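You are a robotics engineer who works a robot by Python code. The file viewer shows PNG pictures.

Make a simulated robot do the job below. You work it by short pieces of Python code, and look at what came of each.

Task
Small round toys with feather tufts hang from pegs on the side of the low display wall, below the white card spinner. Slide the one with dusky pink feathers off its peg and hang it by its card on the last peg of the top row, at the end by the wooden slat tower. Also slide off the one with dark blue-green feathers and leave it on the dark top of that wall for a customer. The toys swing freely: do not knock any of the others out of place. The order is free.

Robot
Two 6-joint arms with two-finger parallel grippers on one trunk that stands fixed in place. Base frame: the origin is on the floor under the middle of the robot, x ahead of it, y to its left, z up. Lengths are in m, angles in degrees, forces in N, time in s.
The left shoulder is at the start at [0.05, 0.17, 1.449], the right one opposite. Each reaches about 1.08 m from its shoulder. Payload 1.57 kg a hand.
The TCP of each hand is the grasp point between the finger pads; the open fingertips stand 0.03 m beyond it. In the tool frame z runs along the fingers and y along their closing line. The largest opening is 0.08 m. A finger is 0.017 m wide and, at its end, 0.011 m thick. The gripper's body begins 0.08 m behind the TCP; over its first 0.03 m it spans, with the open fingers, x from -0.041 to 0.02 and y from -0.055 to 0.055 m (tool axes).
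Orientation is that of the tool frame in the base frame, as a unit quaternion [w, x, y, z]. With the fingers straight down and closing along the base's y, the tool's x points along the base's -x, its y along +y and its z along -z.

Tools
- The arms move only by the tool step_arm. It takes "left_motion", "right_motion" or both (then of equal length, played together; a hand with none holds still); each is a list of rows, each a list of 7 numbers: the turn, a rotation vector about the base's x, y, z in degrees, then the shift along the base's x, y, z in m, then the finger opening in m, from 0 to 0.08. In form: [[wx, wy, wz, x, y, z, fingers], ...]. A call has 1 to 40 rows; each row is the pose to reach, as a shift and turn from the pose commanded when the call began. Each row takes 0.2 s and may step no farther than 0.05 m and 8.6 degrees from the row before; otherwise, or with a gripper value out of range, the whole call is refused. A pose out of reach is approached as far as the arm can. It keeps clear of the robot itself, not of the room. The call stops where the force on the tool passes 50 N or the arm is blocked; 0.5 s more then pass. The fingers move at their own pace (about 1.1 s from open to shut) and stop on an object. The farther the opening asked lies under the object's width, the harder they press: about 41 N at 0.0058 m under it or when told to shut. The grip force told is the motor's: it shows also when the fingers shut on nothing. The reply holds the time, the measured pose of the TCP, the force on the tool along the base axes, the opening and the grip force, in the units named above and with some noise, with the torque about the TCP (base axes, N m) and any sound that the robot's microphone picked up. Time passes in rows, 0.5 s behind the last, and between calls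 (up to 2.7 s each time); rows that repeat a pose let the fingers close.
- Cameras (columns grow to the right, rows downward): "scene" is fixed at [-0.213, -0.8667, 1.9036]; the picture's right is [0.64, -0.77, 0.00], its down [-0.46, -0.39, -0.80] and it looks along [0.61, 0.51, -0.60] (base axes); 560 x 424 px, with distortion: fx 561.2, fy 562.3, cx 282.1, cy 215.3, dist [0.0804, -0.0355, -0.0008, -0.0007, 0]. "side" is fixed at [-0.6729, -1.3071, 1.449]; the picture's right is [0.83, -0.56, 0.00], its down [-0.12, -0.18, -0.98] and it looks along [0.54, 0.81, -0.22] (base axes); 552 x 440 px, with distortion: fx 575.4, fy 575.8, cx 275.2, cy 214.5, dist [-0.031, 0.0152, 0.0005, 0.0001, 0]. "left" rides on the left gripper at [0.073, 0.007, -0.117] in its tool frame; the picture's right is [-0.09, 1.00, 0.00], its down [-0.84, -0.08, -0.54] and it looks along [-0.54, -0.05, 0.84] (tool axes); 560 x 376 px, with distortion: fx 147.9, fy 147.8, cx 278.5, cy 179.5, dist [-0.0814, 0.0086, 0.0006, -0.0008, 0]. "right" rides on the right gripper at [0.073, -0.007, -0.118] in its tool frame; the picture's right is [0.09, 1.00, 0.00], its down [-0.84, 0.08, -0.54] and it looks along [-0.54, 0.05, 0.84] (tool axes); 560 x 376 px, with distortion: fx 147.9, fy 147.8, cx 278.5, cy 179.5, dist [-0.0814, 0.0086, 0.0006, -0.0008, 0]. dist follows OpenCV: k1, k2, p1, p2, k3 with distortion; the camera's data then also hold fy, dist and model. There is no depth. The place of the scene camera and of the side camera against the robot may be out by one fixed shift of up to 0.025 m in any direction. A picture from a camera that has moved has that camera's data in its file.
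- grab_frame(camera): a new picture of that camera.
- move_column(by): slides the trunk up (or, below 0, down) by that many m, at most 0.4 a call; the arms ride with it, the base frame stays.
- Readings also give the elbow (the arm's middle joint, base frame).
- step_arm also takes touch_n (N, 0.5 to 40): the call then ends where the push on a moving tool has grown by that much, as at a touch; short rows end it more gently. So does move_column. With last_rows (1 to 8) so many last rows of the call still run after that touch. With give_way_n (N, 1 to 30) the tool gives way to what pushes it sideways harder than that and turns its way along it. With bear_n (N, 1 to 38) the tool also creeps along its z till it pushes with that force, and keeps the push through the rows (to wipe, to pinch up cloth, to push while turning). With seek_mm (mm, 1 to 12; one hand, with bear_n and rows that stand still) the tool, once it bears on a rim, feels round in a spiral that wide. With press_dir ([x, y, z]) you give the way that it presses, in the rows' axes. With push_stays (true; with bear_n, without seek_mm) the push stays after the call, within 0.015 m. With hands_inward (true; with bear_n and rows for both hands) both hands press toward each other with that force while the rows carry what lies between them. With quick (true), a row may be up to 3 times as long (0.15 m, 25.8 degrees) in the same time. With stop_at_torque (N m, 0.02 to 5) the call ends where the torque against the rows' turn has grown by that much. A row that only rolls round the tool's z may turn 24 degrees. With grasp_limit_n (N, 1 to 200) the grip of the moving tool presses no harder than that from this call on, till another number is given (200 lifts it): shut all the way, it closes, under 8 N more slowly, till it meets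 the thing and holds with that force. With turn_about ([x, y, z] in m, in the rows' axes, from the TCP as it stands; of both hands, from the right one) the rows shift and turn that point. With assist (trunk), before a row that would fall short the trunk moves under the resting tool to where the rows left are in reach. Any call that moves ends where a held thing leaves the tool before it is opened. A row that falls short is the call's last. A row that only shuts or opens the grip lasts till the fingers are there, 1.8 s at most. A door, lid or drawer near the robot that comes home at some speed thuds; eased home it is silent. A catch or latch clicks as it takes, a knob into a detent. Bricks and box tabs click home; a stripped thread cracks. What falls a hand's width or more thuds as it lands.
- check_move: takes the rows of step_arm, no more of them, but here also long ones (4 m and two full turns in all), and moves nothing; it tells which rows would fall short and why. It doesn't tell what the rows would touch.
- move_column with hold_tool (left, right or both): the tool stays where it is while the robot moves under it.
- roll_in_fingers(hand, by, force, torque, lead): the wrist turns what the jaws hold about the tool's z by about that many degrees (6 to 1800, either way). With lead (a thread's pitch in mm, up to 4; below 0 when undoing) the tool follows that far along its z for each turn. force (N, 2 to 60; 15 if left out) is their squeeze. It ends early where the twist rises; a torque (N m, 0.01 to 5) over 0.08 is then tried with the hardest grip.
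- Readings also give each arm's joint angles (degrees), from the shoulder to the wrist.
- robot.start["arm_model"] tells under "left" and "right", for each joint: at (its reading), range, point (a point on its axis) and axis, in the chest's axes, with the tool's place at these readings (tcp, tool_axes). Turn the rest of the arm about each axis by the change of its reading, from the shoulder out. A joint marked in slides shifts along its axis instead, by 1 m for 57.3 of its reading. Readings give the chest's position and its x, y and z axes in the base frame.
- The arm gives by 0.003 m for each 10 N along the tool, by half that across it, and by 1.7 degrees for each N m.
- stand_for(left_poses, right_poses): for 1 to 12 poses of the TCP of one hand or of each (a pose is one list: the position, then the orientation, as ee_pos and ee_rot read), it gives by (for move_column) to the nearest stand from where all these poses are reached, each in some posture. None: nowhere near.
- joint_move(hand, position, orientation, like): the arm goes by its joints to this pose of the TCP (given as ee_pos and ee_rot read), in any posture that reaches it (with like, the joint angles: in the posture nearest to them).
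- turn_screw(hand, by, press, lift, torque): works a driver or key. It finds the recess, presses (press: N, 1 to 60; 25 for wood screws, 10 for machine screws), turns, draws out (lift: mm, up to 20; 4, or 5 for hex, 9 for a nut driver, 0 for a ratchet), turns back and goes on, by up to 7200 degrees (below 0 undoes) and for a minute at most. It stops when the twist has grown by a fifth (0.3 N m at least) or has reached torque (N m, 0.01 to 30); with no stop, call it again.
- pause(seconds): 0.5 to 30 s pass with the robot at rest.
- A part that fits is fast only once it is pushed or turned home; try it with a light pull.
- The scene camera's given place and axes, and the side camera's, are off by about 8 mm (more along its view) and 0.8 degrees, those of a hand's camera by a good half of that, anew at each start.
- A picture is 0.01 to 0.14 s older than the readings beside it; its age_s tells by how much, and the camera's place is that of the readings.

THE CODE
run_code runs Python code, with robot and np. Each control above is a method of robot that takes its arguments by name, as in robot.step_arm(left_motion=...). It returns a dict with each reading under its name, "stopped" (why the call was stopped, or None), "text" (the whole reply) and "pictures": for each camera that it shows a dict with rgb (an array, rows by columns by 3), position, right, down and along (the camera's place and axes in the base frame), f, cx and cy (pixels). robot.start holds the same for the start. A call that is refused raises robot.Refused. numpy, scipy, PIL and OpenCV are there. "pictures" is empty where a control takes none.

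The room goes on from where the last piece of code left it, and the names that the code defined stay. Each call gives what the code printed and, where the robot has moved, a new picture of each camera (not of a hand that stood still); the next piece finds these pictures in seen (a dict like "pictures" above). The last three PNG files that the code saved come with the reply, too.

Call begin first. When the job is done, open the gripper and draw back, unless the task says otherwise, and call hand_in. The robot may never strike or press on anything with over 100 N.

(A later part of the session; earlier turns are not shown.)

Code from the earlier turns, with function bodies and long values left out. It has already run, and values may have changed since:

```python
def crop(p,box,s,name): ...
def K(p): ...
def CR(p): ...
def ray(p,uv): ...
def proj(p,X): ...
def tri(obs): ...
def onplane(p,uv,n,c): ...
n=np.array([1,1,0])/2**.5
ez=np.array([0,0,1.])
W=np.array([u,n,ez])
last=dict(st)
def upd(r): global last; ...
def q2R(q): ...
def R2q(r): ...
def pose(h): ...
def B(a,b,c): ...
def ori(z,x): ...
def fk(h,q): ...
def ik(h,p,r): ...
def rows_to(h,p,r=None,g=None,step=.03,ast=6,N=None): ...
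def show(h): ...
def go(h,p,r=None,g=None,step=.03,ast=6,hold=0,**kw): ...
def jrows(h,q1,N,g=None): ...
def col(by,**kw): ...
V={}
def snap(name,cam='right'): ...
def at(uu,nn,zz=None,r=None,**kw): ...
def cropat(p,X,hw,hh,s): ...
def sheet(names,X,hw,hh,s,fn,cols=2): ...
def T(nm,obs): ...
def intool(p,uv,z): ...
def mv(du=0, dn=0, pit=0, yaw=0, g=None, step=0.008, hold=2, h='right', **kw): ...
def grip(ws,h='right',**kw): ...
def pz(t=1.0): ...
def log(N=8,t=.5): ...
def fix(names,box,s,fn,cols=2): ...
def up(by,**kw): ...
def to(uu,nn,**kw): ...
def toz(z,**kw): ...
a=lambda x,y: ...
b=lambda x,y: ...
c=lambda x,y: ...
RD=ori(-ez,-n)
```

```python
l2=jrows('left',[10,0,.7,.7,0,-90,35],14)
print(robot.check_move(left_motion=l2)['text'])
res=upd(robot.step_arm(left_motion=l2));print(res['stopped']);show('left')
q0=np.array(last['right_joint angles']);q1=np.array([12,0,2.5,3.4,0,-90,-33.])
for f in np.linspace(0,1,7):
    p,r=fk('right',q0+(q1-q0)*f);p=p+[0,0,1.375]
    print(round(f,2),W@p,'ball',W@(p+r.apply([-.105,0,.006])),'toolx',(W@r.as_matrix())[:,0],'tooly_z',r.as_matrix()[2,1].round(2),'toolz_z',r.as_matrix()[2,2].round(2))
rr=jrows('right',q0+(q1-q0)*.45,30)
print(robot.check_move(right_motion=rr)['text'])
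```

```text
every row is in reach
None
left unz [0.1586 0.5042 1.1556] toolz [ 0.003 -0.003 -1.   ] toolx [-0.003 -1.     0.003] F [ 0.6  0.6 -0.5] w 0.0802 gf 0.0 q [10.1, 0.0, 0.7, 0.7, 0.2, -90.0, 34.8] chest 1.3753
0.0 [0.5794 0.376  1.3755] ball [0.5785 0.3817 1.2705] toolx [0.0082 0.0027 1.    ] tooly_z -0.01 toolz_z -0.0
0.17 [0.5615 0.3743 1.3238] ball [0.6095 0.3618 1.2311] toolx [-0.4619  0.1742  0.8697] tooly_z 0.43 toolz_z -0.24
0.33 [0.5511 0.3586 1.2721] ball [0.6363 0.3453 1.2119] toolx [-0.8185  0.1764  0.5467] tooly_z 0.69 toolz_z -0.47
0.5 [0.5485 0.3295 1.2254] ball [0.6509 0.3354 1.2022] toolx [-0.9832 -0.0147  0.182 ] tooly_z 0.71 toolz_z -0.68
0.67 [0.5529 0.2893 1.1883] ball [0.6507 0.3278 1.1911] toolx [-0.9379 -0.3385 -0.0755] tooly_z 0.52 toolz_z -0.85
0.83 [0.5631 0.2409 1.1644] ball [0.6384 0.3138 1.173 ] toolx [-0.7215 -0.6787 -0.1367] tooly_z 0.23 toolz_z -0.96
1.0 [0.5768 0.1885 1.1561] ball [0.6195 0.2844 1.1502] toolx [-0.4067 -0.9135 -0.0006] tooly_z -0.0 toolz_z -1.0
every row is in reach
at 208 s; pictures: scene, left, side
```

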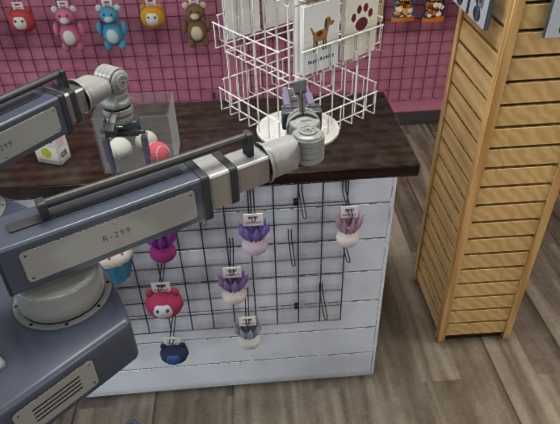

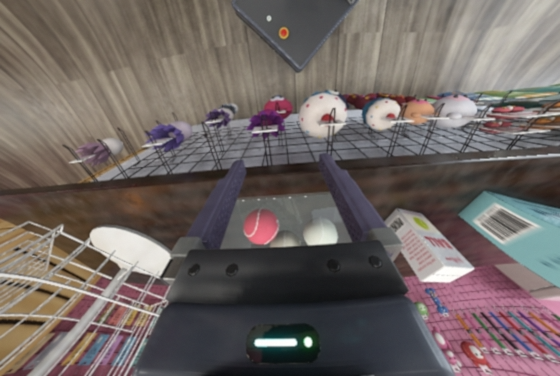

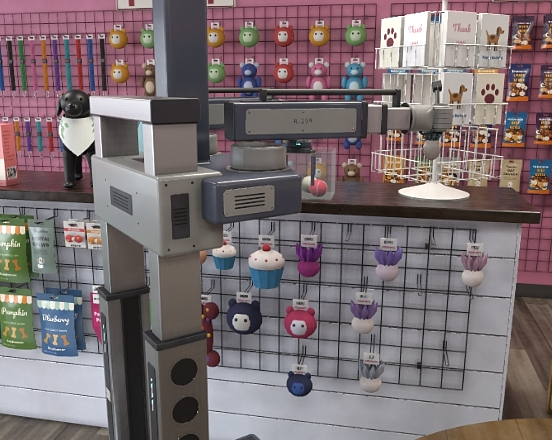

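```python
def jgo(h,q,N,**kw):
    rows=jrows(h,q,N);rows+=[rows[-1]]*2
    res=upd(robot.step_arm(**{h+'_motion':rows},**kw))
    if res['stopped']: print('STOPPED',res['stopped'])
    for l in res['text'].split('\n'):
        if 'sound' in l or 'heard' in l or 'short' in l: print(l)
    show(h);return res
jgo('right',q0+(q1-q0)*.22,16);log(2,1);snap('r1')
fix(['q5','r1'],(230,135,330,245),6,'a.png')
```

```text
right unz [0.5575 0.3725 1.3069] toolz [-0.102  0.944 -0.314] toolx [-0.596  0.195  0.779] F [ 0.6 -0.1 -0.9] w 0.0361 gf 8.0 q [14.6, 0.0, 2.2, 3.1, 70.1, -67.0, 63.2] chest 1.3753
[(213.7, 0.0361, 8.4), (214.7, 0.0361, 8.2)]
at 215 s; pictures: scene, right, side, a.png
```

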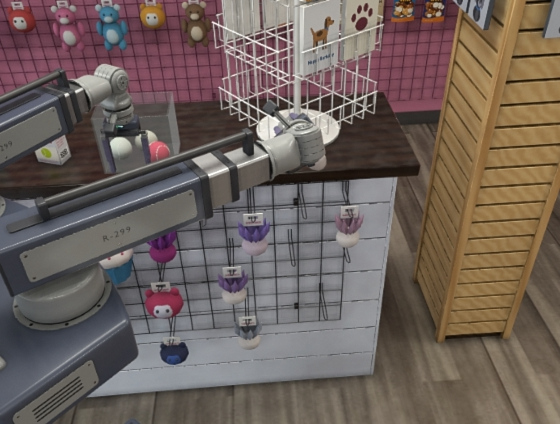

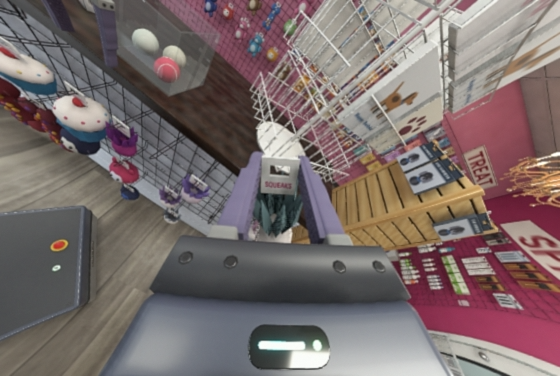

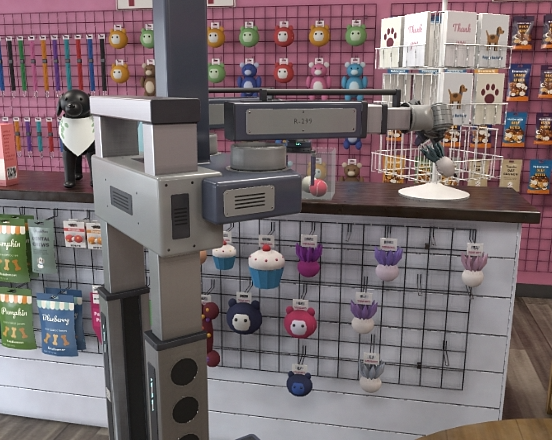

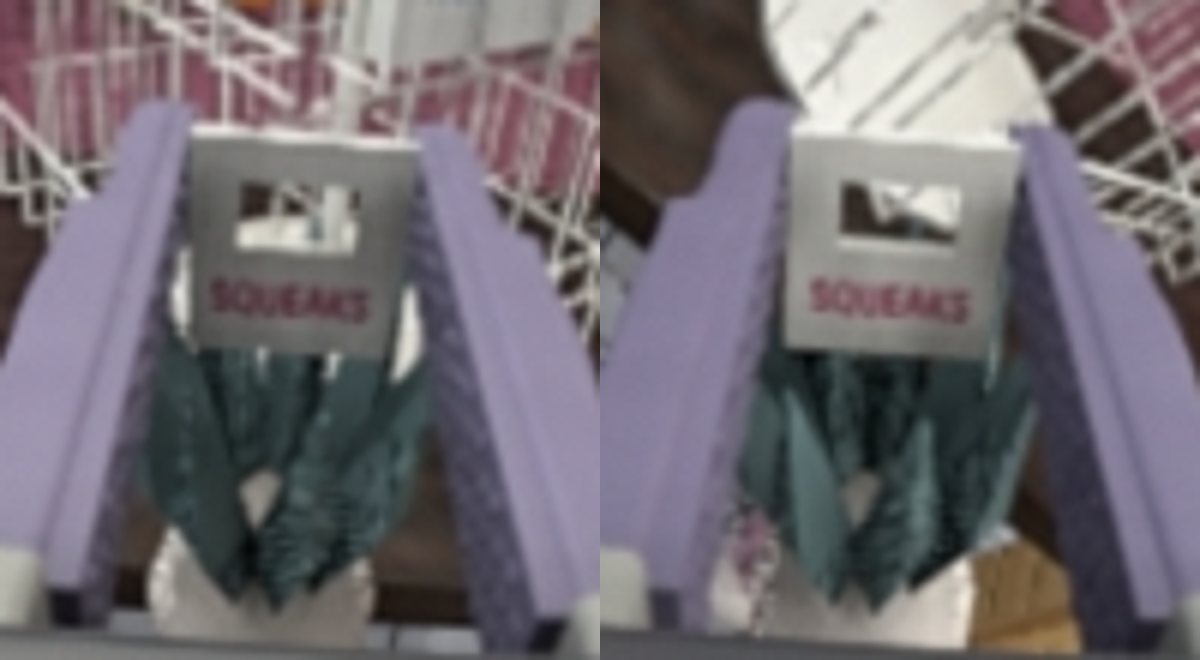

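```python
jgo('right',q0+(q1-q0)*.42,14);log(2,1);snap('r2')
jgo('right',q0+(q1-q0)*.62,14);log(2,1);snap('r3')
fix(['r2','r3'],(230,135,330,245),6,'a.png')
```

```text
right unz [0.548  0.3462 1.2445] toolz [-0.134  0.799 -0.587] toolx [-0.929  0.105  0.354] F [-0.1 -0.2  0. ] w 0.0361 gf 8.8 q [13.9, 0.0, 2.2, 3.1, 52.1, -72.6, 39.0] chest 1.3753
[(219.1, 0.0361, 8.9), (220.1, 0.0361, 8.6)]
right unz [0.5515 0.3025 1.1955] toolz [-0.121  0.567 -0.815] toolx [-0.971 -0.24  -0.023] F [ 0.1  0.1 -0.5] w 0.0361 gf 9.3 q [13.2, 0.0, 2.4, 3.2, 33.9, -78.8, 14.0] chest 1.3753
[(224.4, 0.0361, 8.4), (225.4, 0.0361, 9.0)]
at 225 s; pictures: scene, right, side, a.png
```

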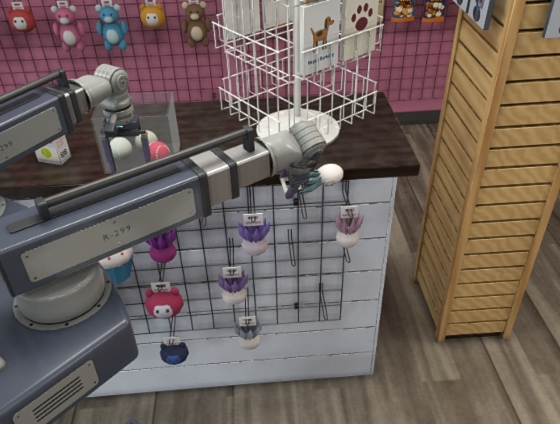

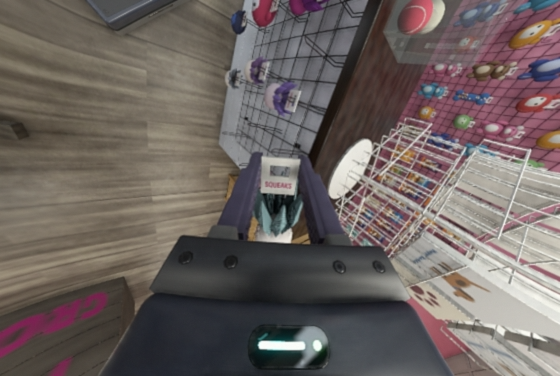

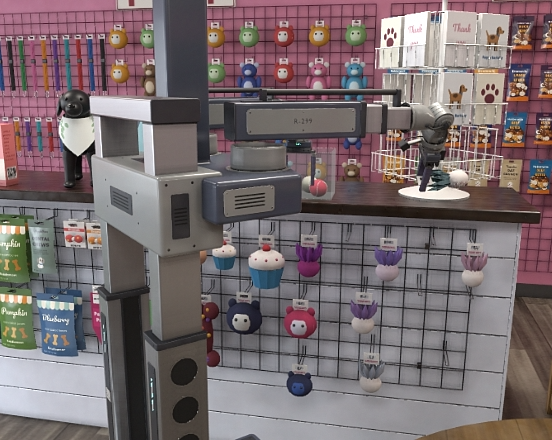

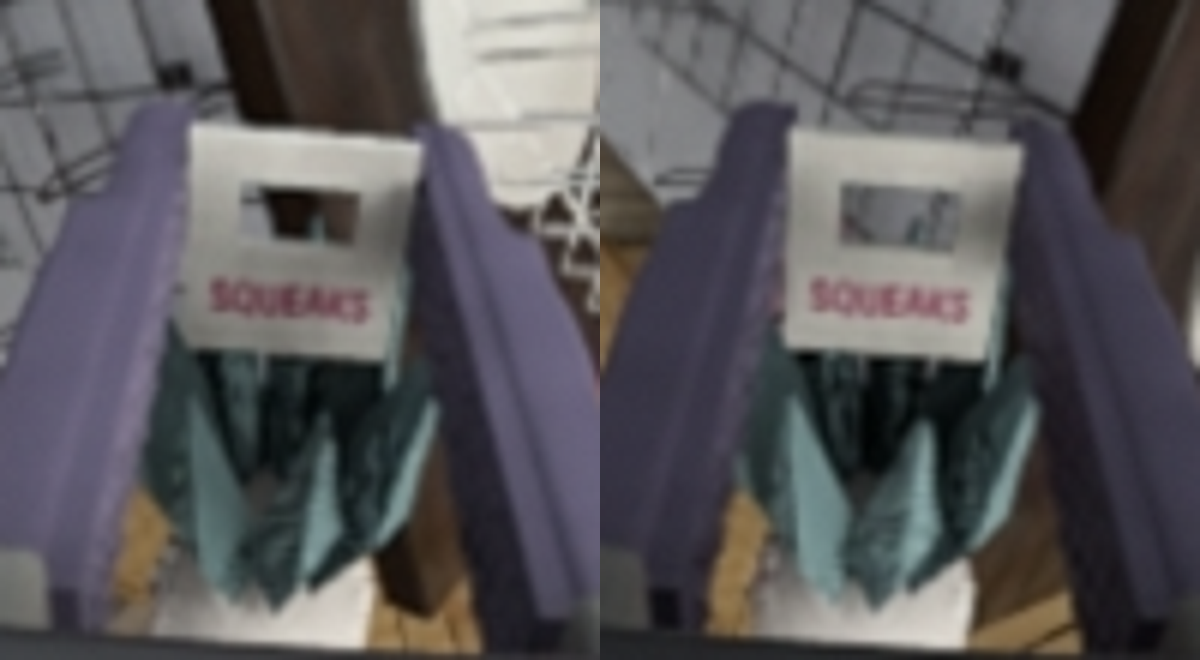

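```python
jgo('right',q1,22);snap('r4')
z=pose('right')[0][2]
rows=rows_to('right',B(.385,.42,1.1565),RD,step=.012,ast=3)
print(robot.check_move(right_motion=rows)['text'])
go('right',B(.385,.42,1.1565),RD,step=.012,ast=3,hold=2);p=snap('r5')
crop(p,(0,0,560,376),2.4,'a.png');crop(snap('s','scene'),(80,40,360,230),4.5,'b.png')
```

```text
right unz [0.5787 0.1904 1.1549] toolz [-0.002 -0.006 -1.   ] toolx [-0.402 -0.916  0.006] F [ 0.1  0.4 -1.3] w 0.0361 gf 8.9 q [12.0, 0.0, 2.6, 3.4, -0.1, -90.1, -33.4] chest 1.3758
right hand would fall short: row 14, 15, 16, 17, 18, 19, 21, 22, 23, 24, 25, 26 (row 14: the arm can't take that pose from this posture; short by 0.012 m and 1.0 degrees; no clear posture reaches the last pose from here; with assist the robot looks for a place from which the rows are in reach)
right hand out of reach, approached as far as the arm can: row 26 (row 26: the arm can't take that pose from this posture; short by 0.012 m and 1.0 degrees)
right unz [0.3931 0.4112 1.1557] toolz [-0.002  0.005 -1.   ] toolx [-0.017 -1.    -0.005] F [ 0.4 -1.1 -0.3] w 0.0361 gf 8.3 q [-19.3, 0.0, 3.8, 4.6, 0.3, -89.7, -24.7] chest 1.3758
at 236 s; pictures: scene, right, side, a.png, b.png
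```

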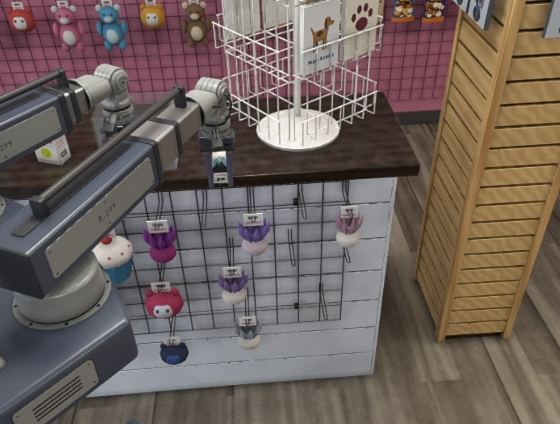

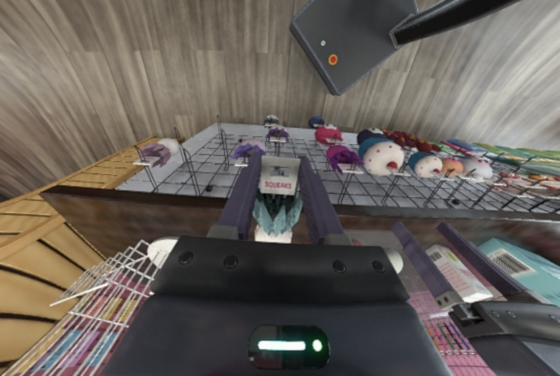

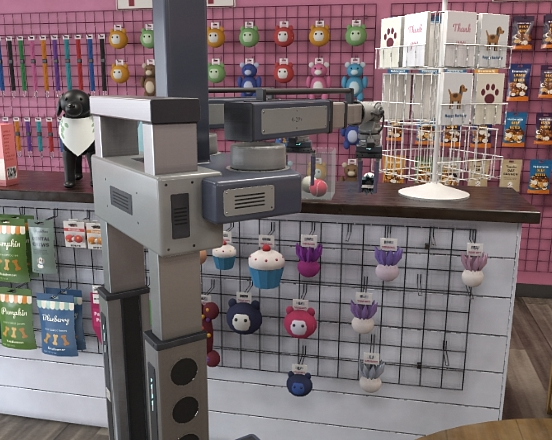

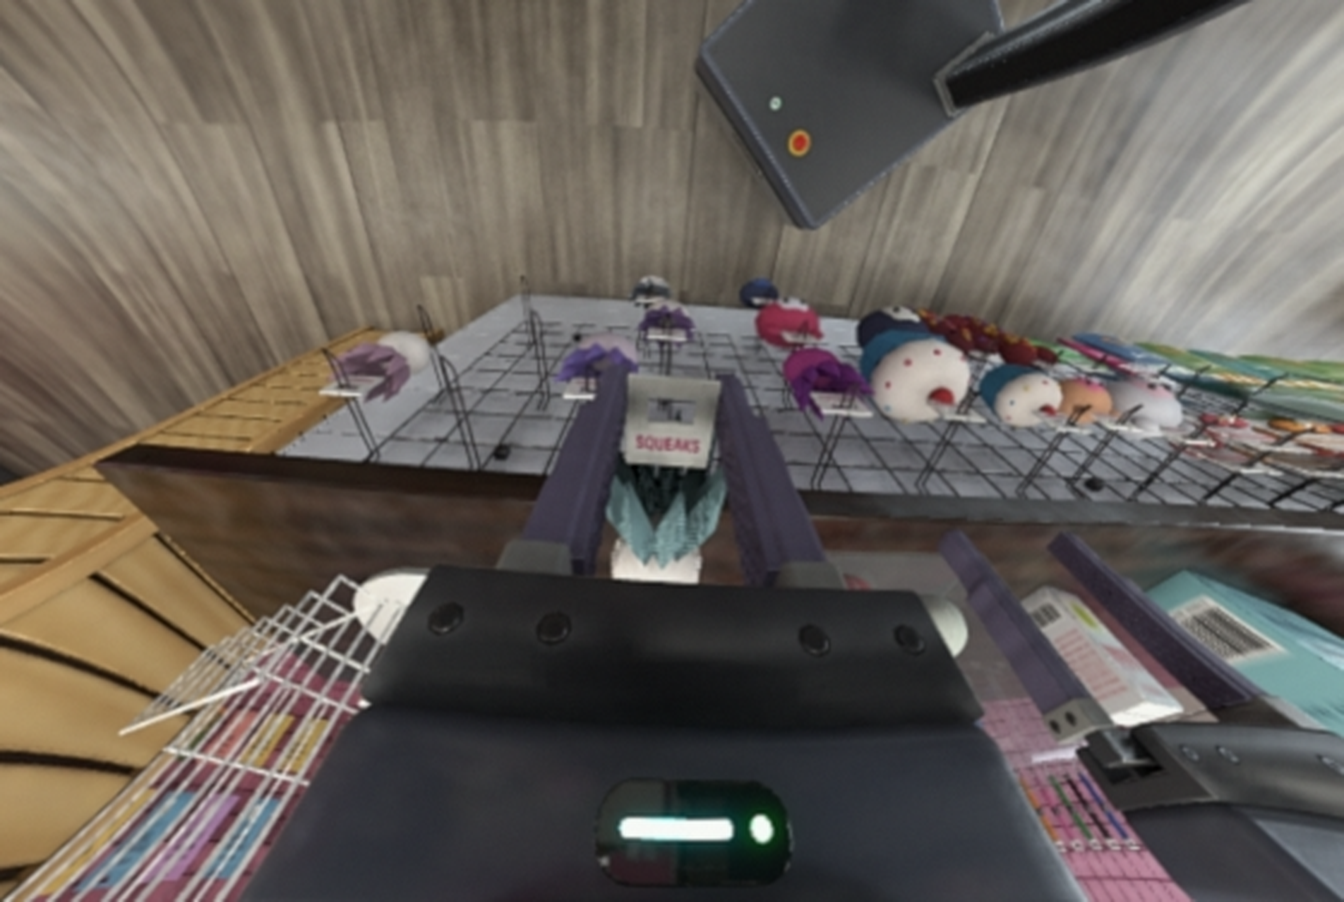

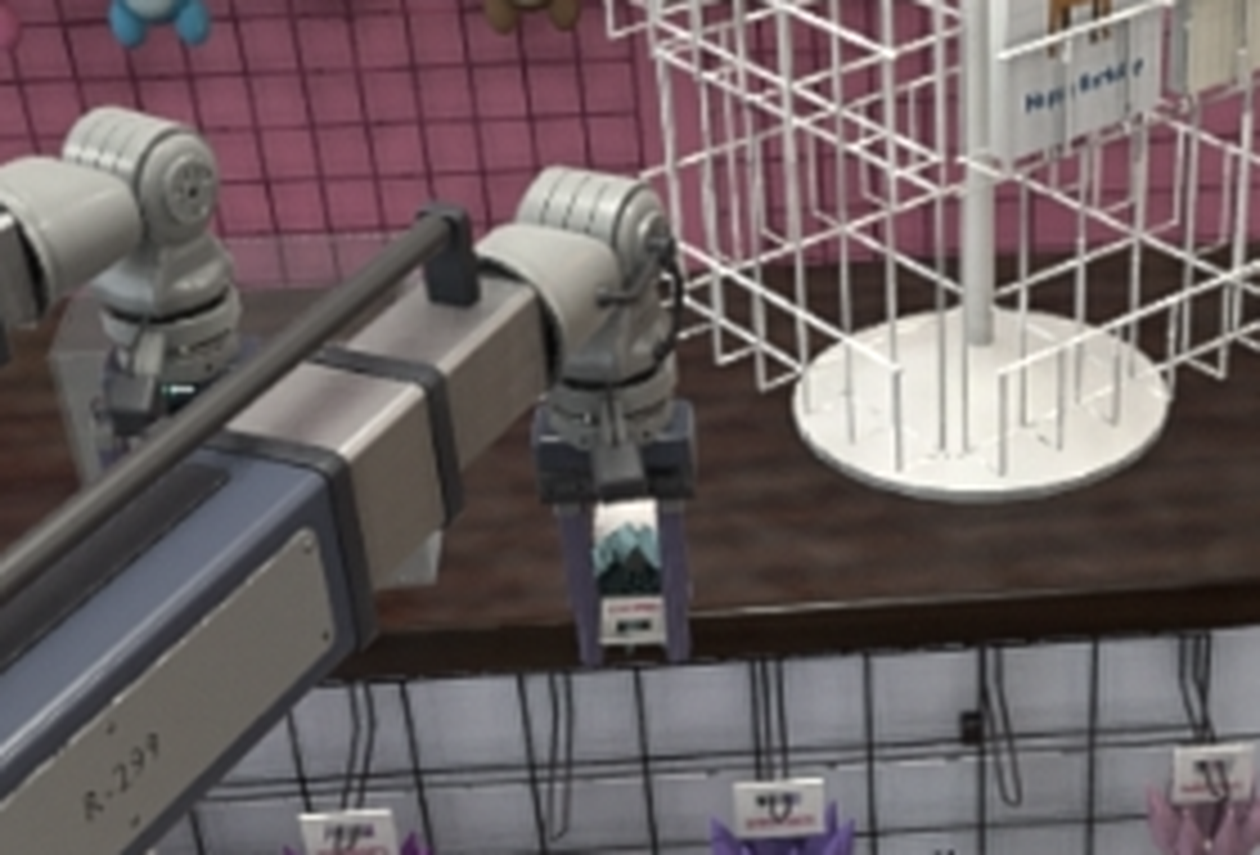

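```python
f=lambda k,x,y,s:(V[k],np.array([(x+.5)/s-.5,(y+.5)/s-.5]))
T('corner',[f('h95',879,184,2.2),f('h118',793,389,2.2),f('r5',98,464,2.4),(V['t7'],np.array([405.,81.]))])
T('spFrontL',[c(622,413),f('r5',260,682,2.4)])
T('spFrontR',[c(722,422),f('r5',120,733,2.4)])
for z in(1.045,1.05,1.055):print(z,[W@onplane(*f('r5',x,y,2.4),ez,z) for x,y in[(300,482),(520,499),(830,514)]])
for k in ('t7','h5','q5'): crop(V[k],(0,0,560,376),2.2,k+'.png')
```

```text
corner [0.9421 0.5552 1.0558] [-0.9  1.4  0.   1.3 -3.7  0.9 -2.7  1. ]
spFrontL [0.5744 0.5218 1.2173] [ 0.2 -0.8  0.1 -0.4]
spFrontR [0.6257 0.5287 1.2354] [  2.2 -11.8   0.8  -4.3]
1.045 [array([0.7267, 0.5636, 1.045 ]), array([0.514 , 0.5635, 1.045 ]), array([0.2322, 0.5623, 1.045 ])]
1.05 [array([0.7195, 0.5585, 1.05  ]), array([0.5114, 0.5584, 1.05  ]), array([0.2358, 0.5572, 1.05  ])]
1.055 [array([0.7122, 0.5535, 1.055 ]), array([0.5089, 0.5534, 1.055 ]), array([0.2395, 0.5522, 1.055 ])]
at 236 s; pictures: t7.png, h5.png, q5.png
```

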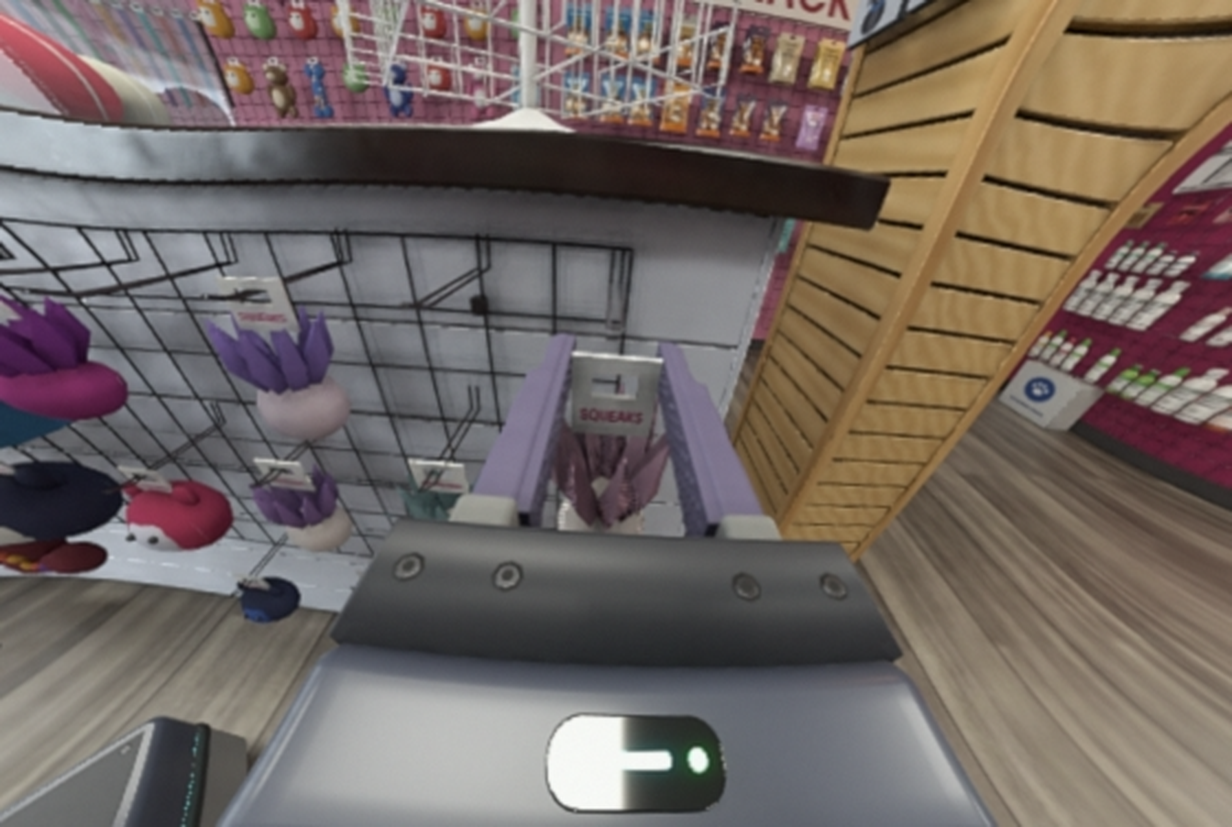

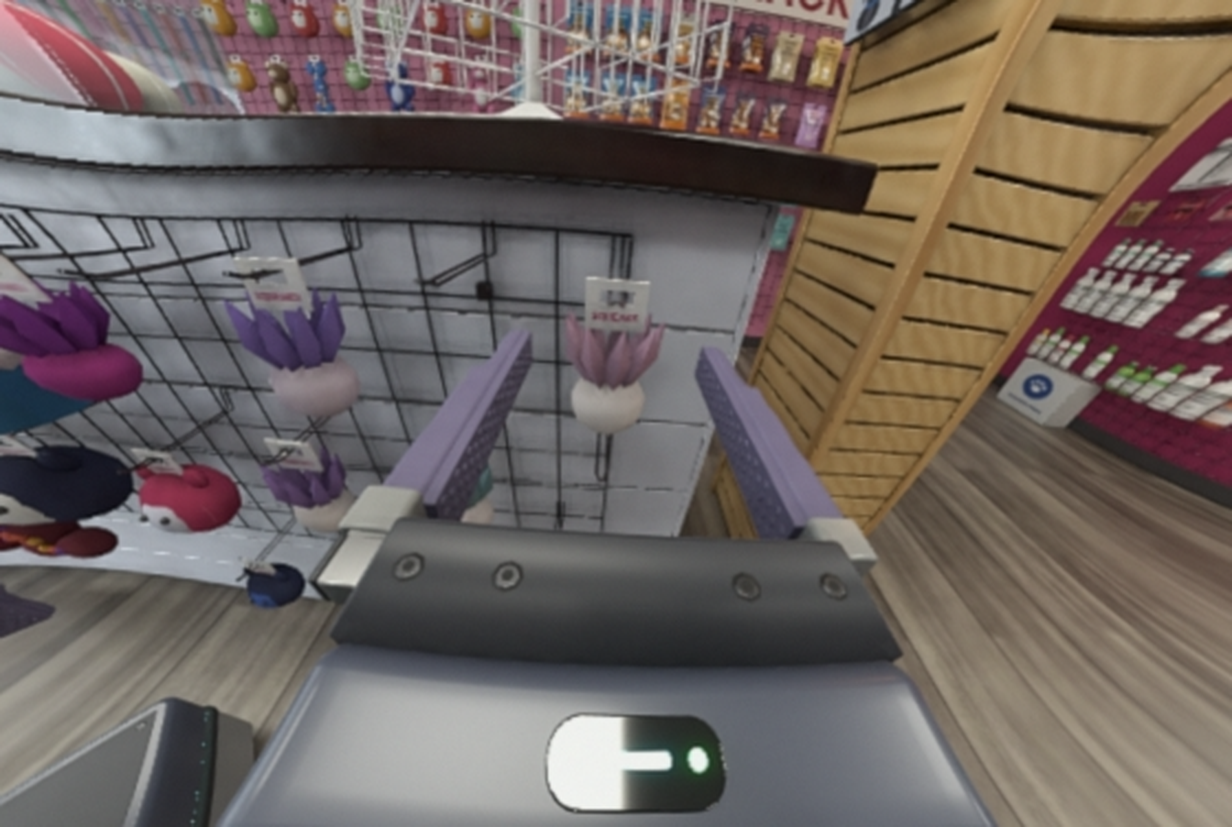

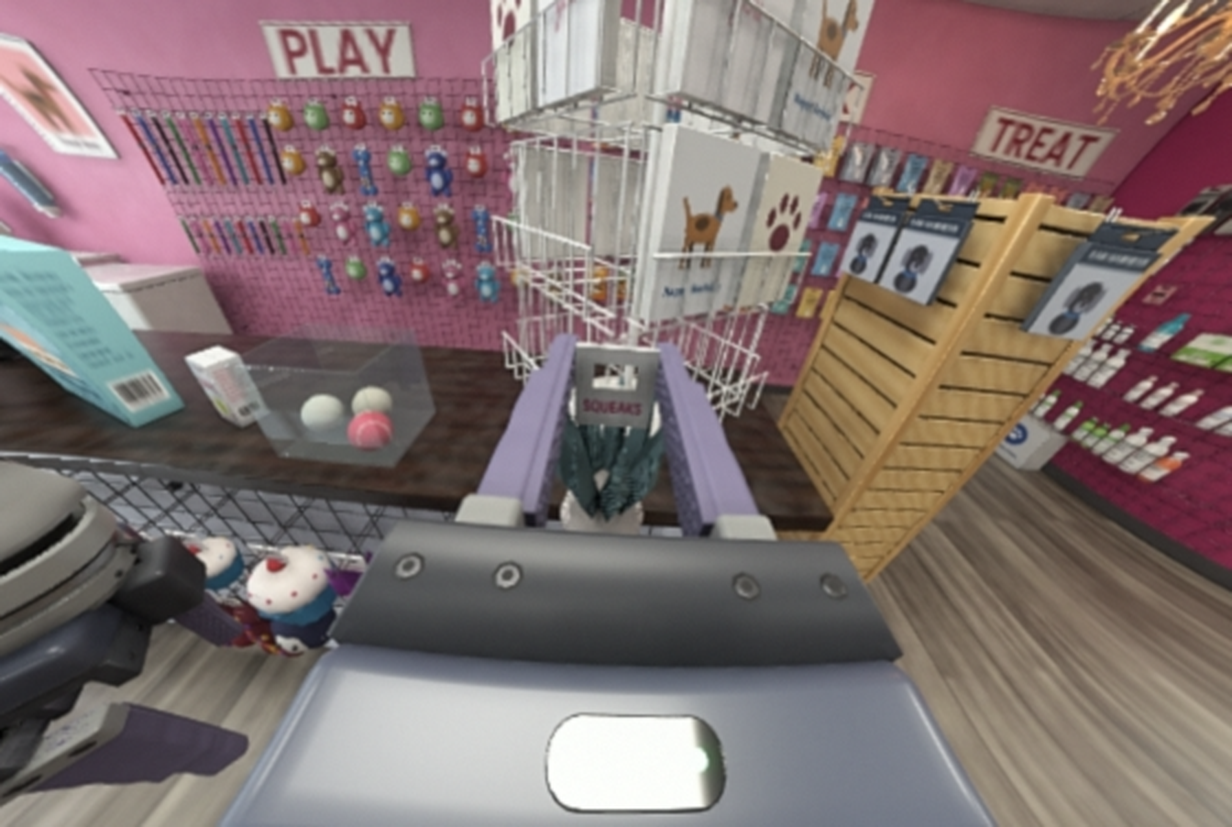

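```python
obs=[f('t7',620,137,2.2),f('h5',620,121,2.2),f('r5',520,499,2.4),f('q5',400,505,2.2),c(800,682)]
A=[];bb=[]
for p,uv in obs:
    o,d=ray(p,uv);o=(W@o)[1:];d=(W@d)[1:];m=np.array([-d[1],d[0]])/np.linalg.norm(d);A.append(m);bb.append(m@o)
A=np.array(A);bb=np.array(bb);x=np.linalg.lstsq(A,bb,rcond=None)[0];print('edge n,z',x,A@x-bb)
T('boxFR',[f('q5',395,466,2.2),c(297,606)])
T('boxBR',[f('q5',435,412,2.2),c(410,545)])
T('spLeftLow',[f('q5',503,333,2.2),c(541,377)])
T('spLeftUp',[f('q5',493,216,2.2),c(510,112)])
for zz in(1.05,):print(W@onplane(*f('q5',395,466,2.2),ez,zz),W@onplane(*f('q5',435,412,2.2),ez,zz))
```

```text
edge n,z [0.5455 1.058 ] [ 0.0021 -0.0004 -0.0034  0.0044 -0.0021]
boxFR [0.2573 0.6136 1.0569] [ 0.3 -0.3 -0.3  0.2]
boxBR [0.2607 0.751  1.0633] [ 0.1 -0.1 -0.1  0.1]
spLeftLow [0.3907 0.8077 1.2106] [ 0.2 -0.1 -0.2  0.1]
spLeftUp [0.3931 0.8063 1.4034] [ 0.6 -0.3 -0.6  0.3]
[0.2512 0.6184 1.05  ] [0.2496 0.7672 1.05  ]
at 236 s; pictures: none, as the robot has not moved
```

```python
toz(1.12,touch_n=5)
c0=W@pose('right')[0]
rows=[[0,0,0,*map(float,B((.368-c0[0])*min(1,i/6),(.61-c0[1])*i/20,0)),0.] for i in range(1,21)]
print(robot.check_move(right_motion=rows)['text'])
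to(.368,.52,step=.008,touch_n=3);snap('r6')
crop(snap('s','scene'),(80,40,360,230),4.5,'b.png');crop(snap('s','side'),(280,90,480,230),6,'c.png')
```

```text
right unz [0.3941 0.4096 1.1194] toolz [-0.002  0.005 -1.   ] toolx [-0.017 -1.    -0.005] F [-0.1  0.1 -0.5] w 0.0361 gf 8.3 q [-19.2, 0.0, 3.9, 4.6, 0.3, -89.7, -24.8] chest 1.3396
every row is in reach
right unz [0.3687 0.5192 1.1195] toolz [-0.002  0.005 -1.   ] toolx [-0.017 -1.    -0.005] F [ 0.4 -0.4 -0.9] w 0.0361 gf 8.4 q [-25.4, 0.0, 6.5, 7.2, 0.2, -89.7, -18.6] chest 1.3396
at 245 s; pictures: scene, right, left, side, b.png, c.png
```

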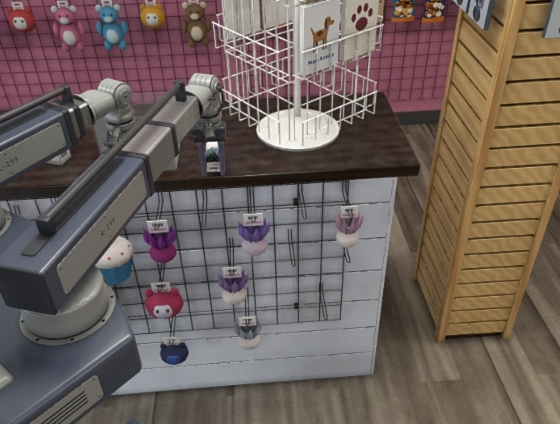

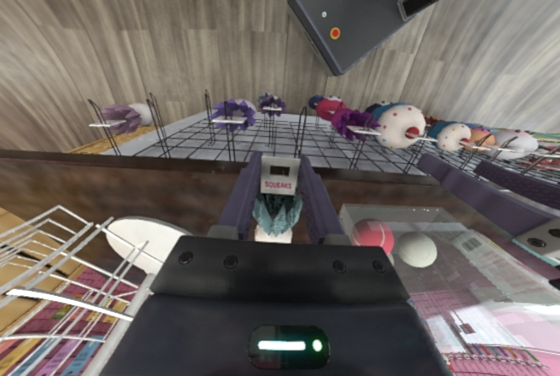

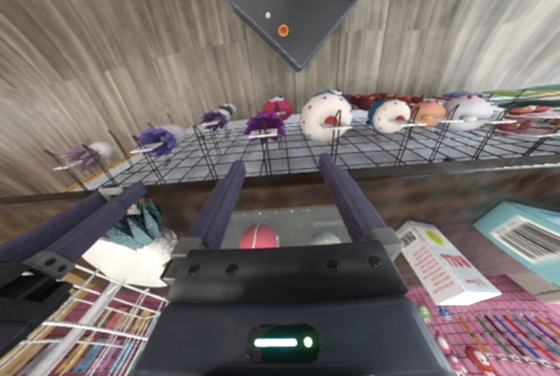

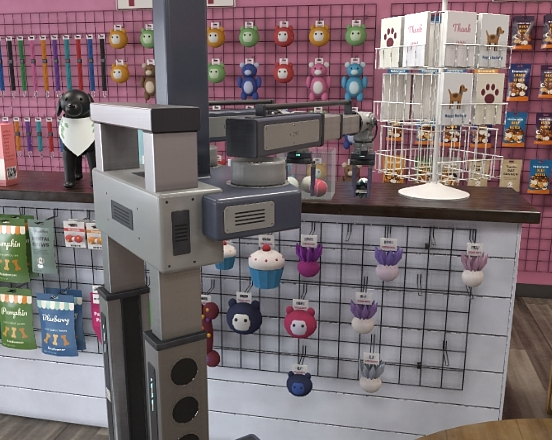

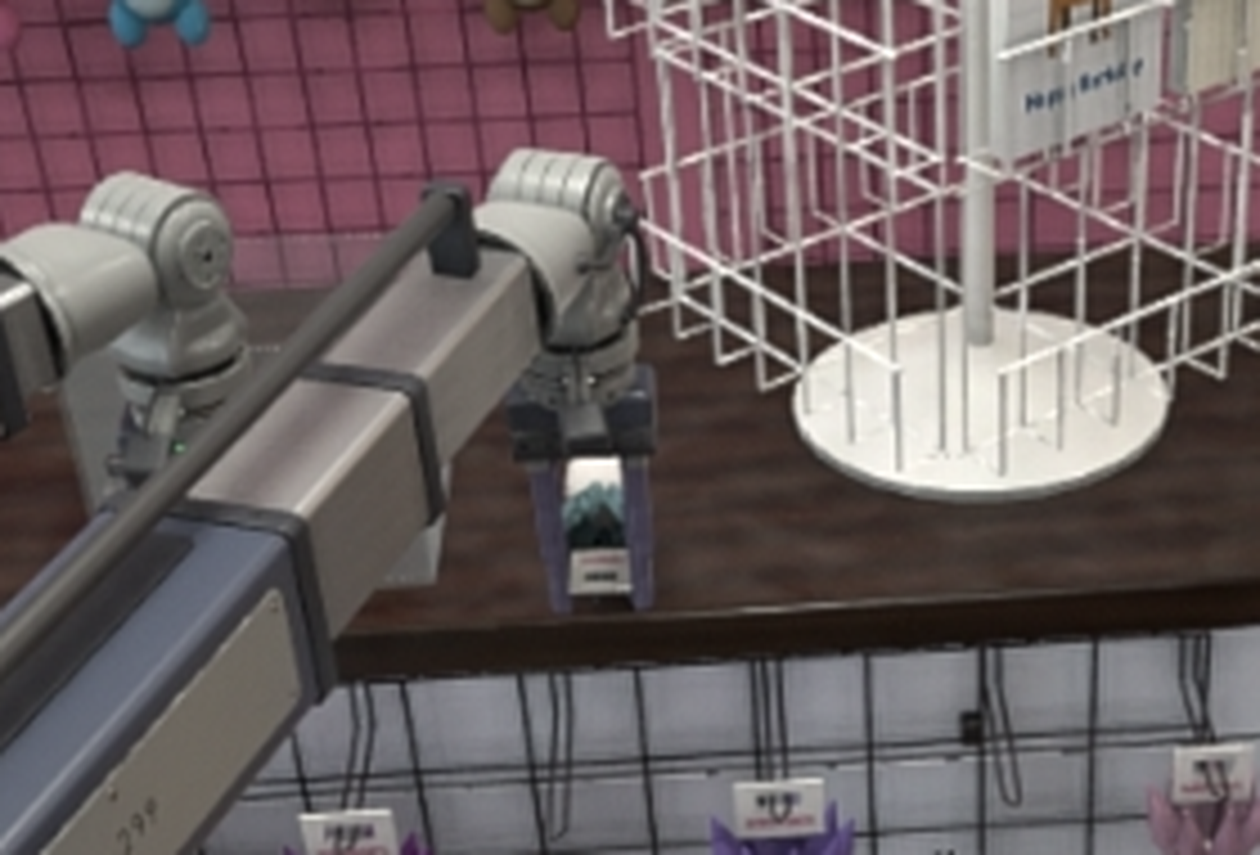

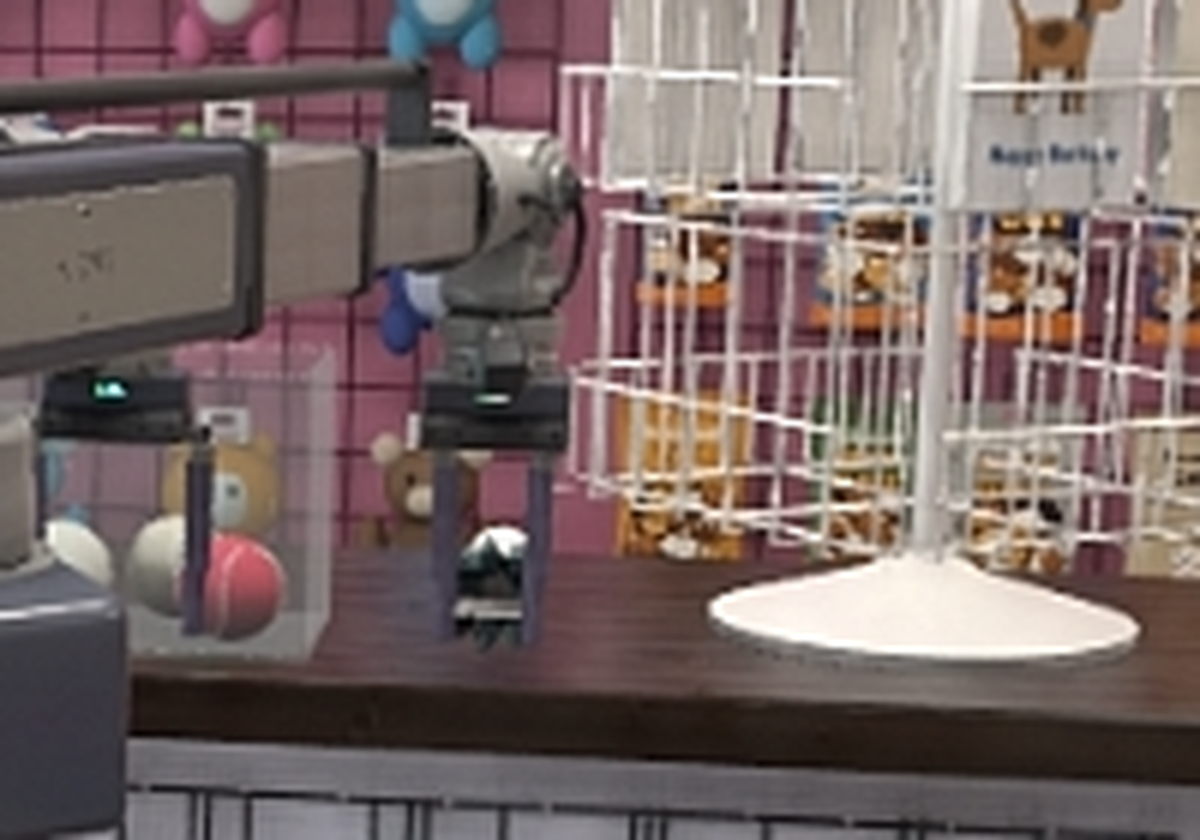

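```python
to(.365,.612,step=.006,touch_n=3);pz(1)
up(-.018,touch_n=2);pz(1);snap('r7')
crop(snap('l','left'),(30,140,230,320),5,'a.png');crop(snap('s','side'),(310,130,410,220),10,'c.png')
```

```text
right unz [0.3647 0.6121 1.1195] toolz [-0.     0.004 -1.   ] toolx [-0.017 -1.    -0.004] F [ 0.1  0.3 -1. ] w 0.0361 gf 8.7 q [-28.2, 0.0, 9.0, 9.7, 0.2, -89.7, -15.8] chest 1.3396
right unz [0.3648 0.612  1.1195] toolz [-0.     0.004 -1.   ] toolx [-0.017 -1.    -0.004] F [-0.5 -0.1  0.3] w 0.0361 gf 7.7 q [-28.2, 0.0, 9.0, 9.7, 0.2, -89.7, -15.8] chest 1.3396
torque [-0.     -0.0141  0.    ]
STOPPED the force on the tool changed by as much as was asked; the commanded pose is now the measured one
right unz [0.3637 0.6103 1.1011] toolz [-0.     0.004 -1.   ] toolx [-0.017 -1.    -0.004] F [ 0.1 -0.1 -0.6] w 0.0361 gf 8.6 q [-28.3, 0.0, 9.0, 9.6, 0.2, -89.7, -15.7] chest 1.3223
right unz [0.3637 0.6103 1.1011] toolz [-0.     0.004 -1.   ] toolx [-0.017 -1.    -0.004] F [-0.2  0.4  0.2] w 0.0361 gf 8.6 q [-28.3, 0.0, 9.0, 9.6, 0.2, -89.7, -15.7] chest 1.3223
torque [-0.0495 -0.0354  0.01  ]
at 253 s; pictures: scene, right, left, side, a.png, c.png
```

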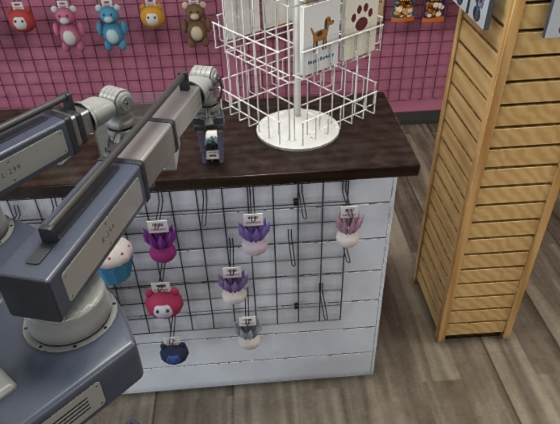

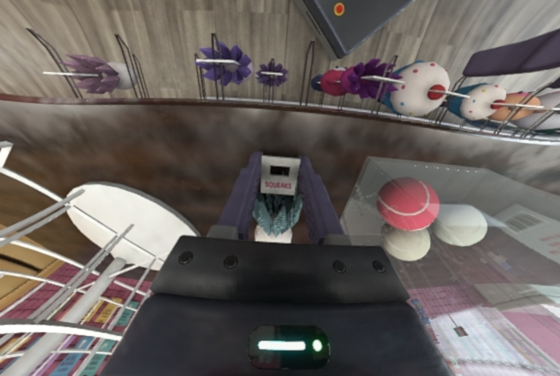

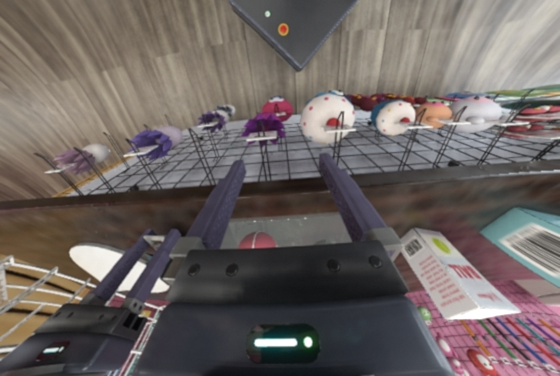

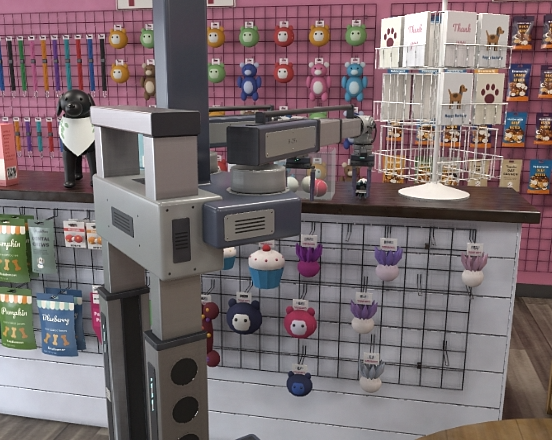

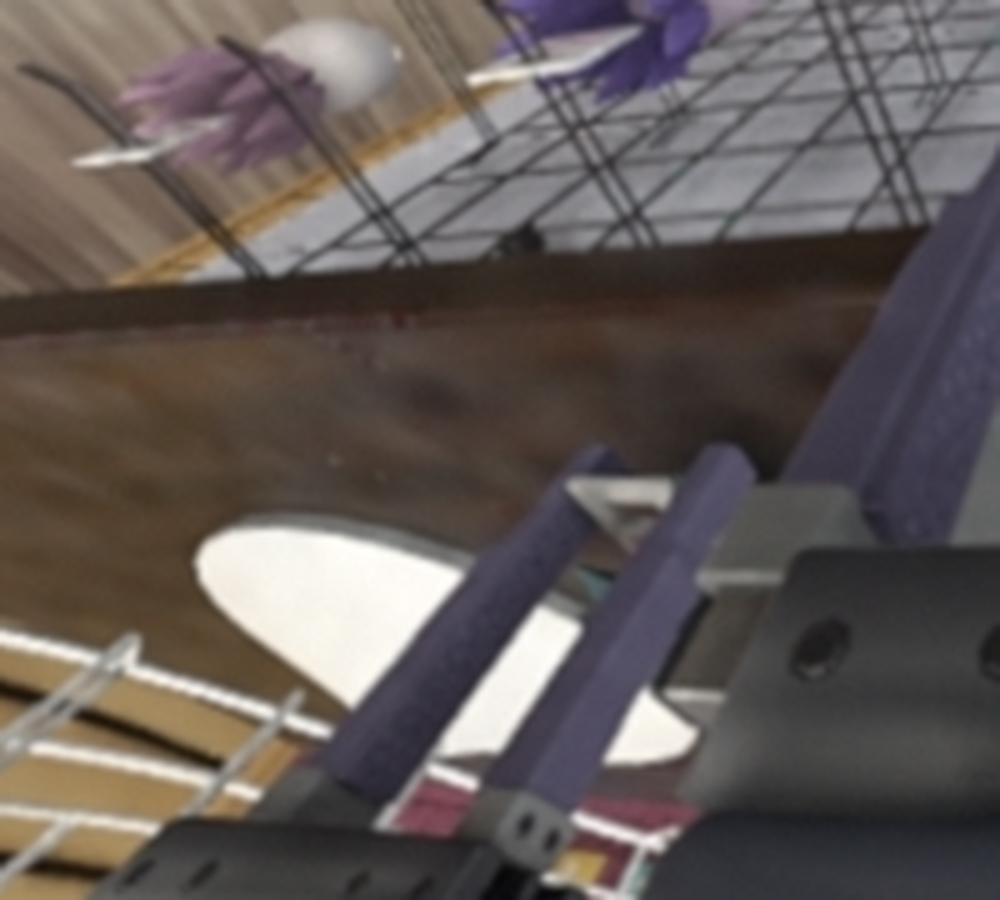

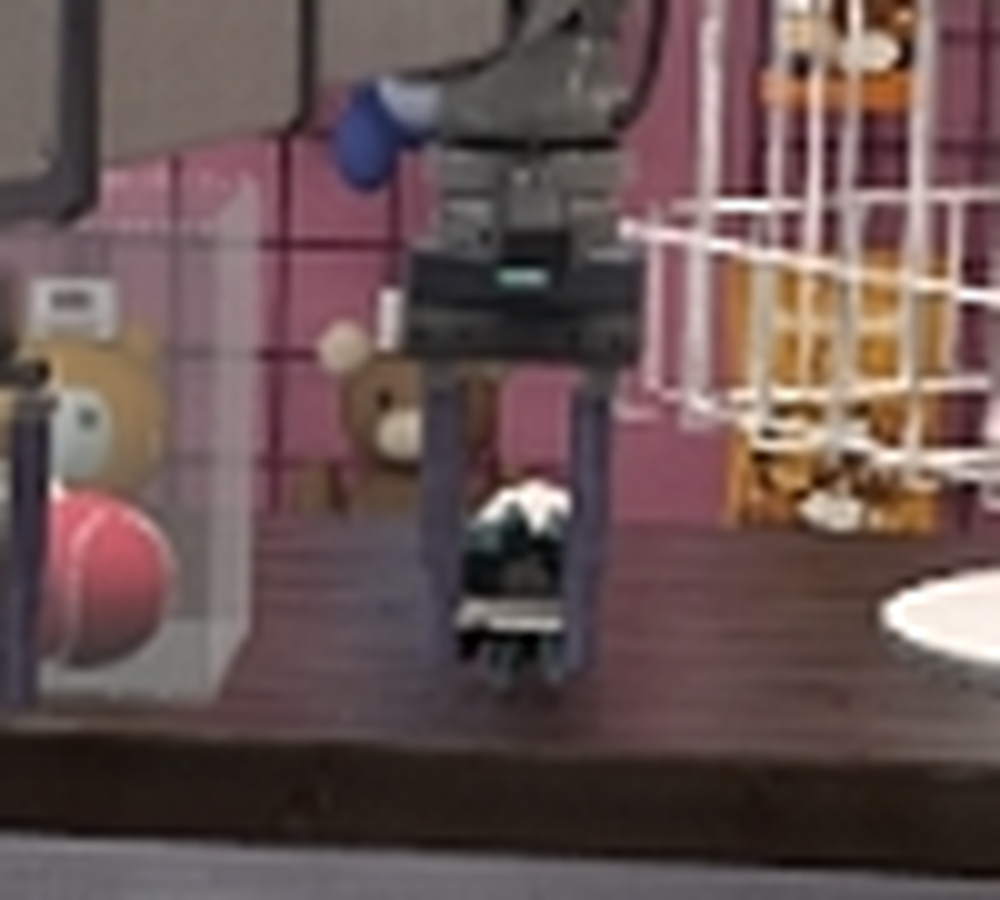

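```python
def avg(N=6):
    Fs=[];Ts=[]
    for i in range(N):
        r=upd(robot.pause(seconds=.5));Fs.append(W@np.array(r['right_mean force']));Ts.append(W@np.array(r['right_torque']))
    return np.mean(Fs,0),np.mean(Ts,0)
Fa,Ta=avg();print(pose('right')[0][2],Fa,Ta)
names=['r7']
for i in range(4):
    up(-.003);Fa,Ta=avg();print('  ->',Fa,Ta);snap('d%d'%i);names.append('d%d'%i)
    if Ta[0]>.0 or Fa[2]>.4: break
fix(names,(240,140,320,245),5,'a.png',cols=len(names))
```

```text
1.1011 [ 0.0507 -0.0106 -0.4917] [-0.0448  0.0118  0.015 ]
right unz [0.3635 0.6115 1.0996] toolz [-0.003  0.008 -1.   ] toolx [-0.017 -1.    -0.008] F [-1.7 -0.6  2.1] w 0.0361 gf 8.3 q [-28.2, 0.0, 9.0, 9.6, 0.3, -89.6, -15.8] chest 1.32
  -> [-0.4867 -0.3382  1.805 ] [0.0401 0.0259 0.0217]
at 260 s; pictures: scene, left, side, a.png
```

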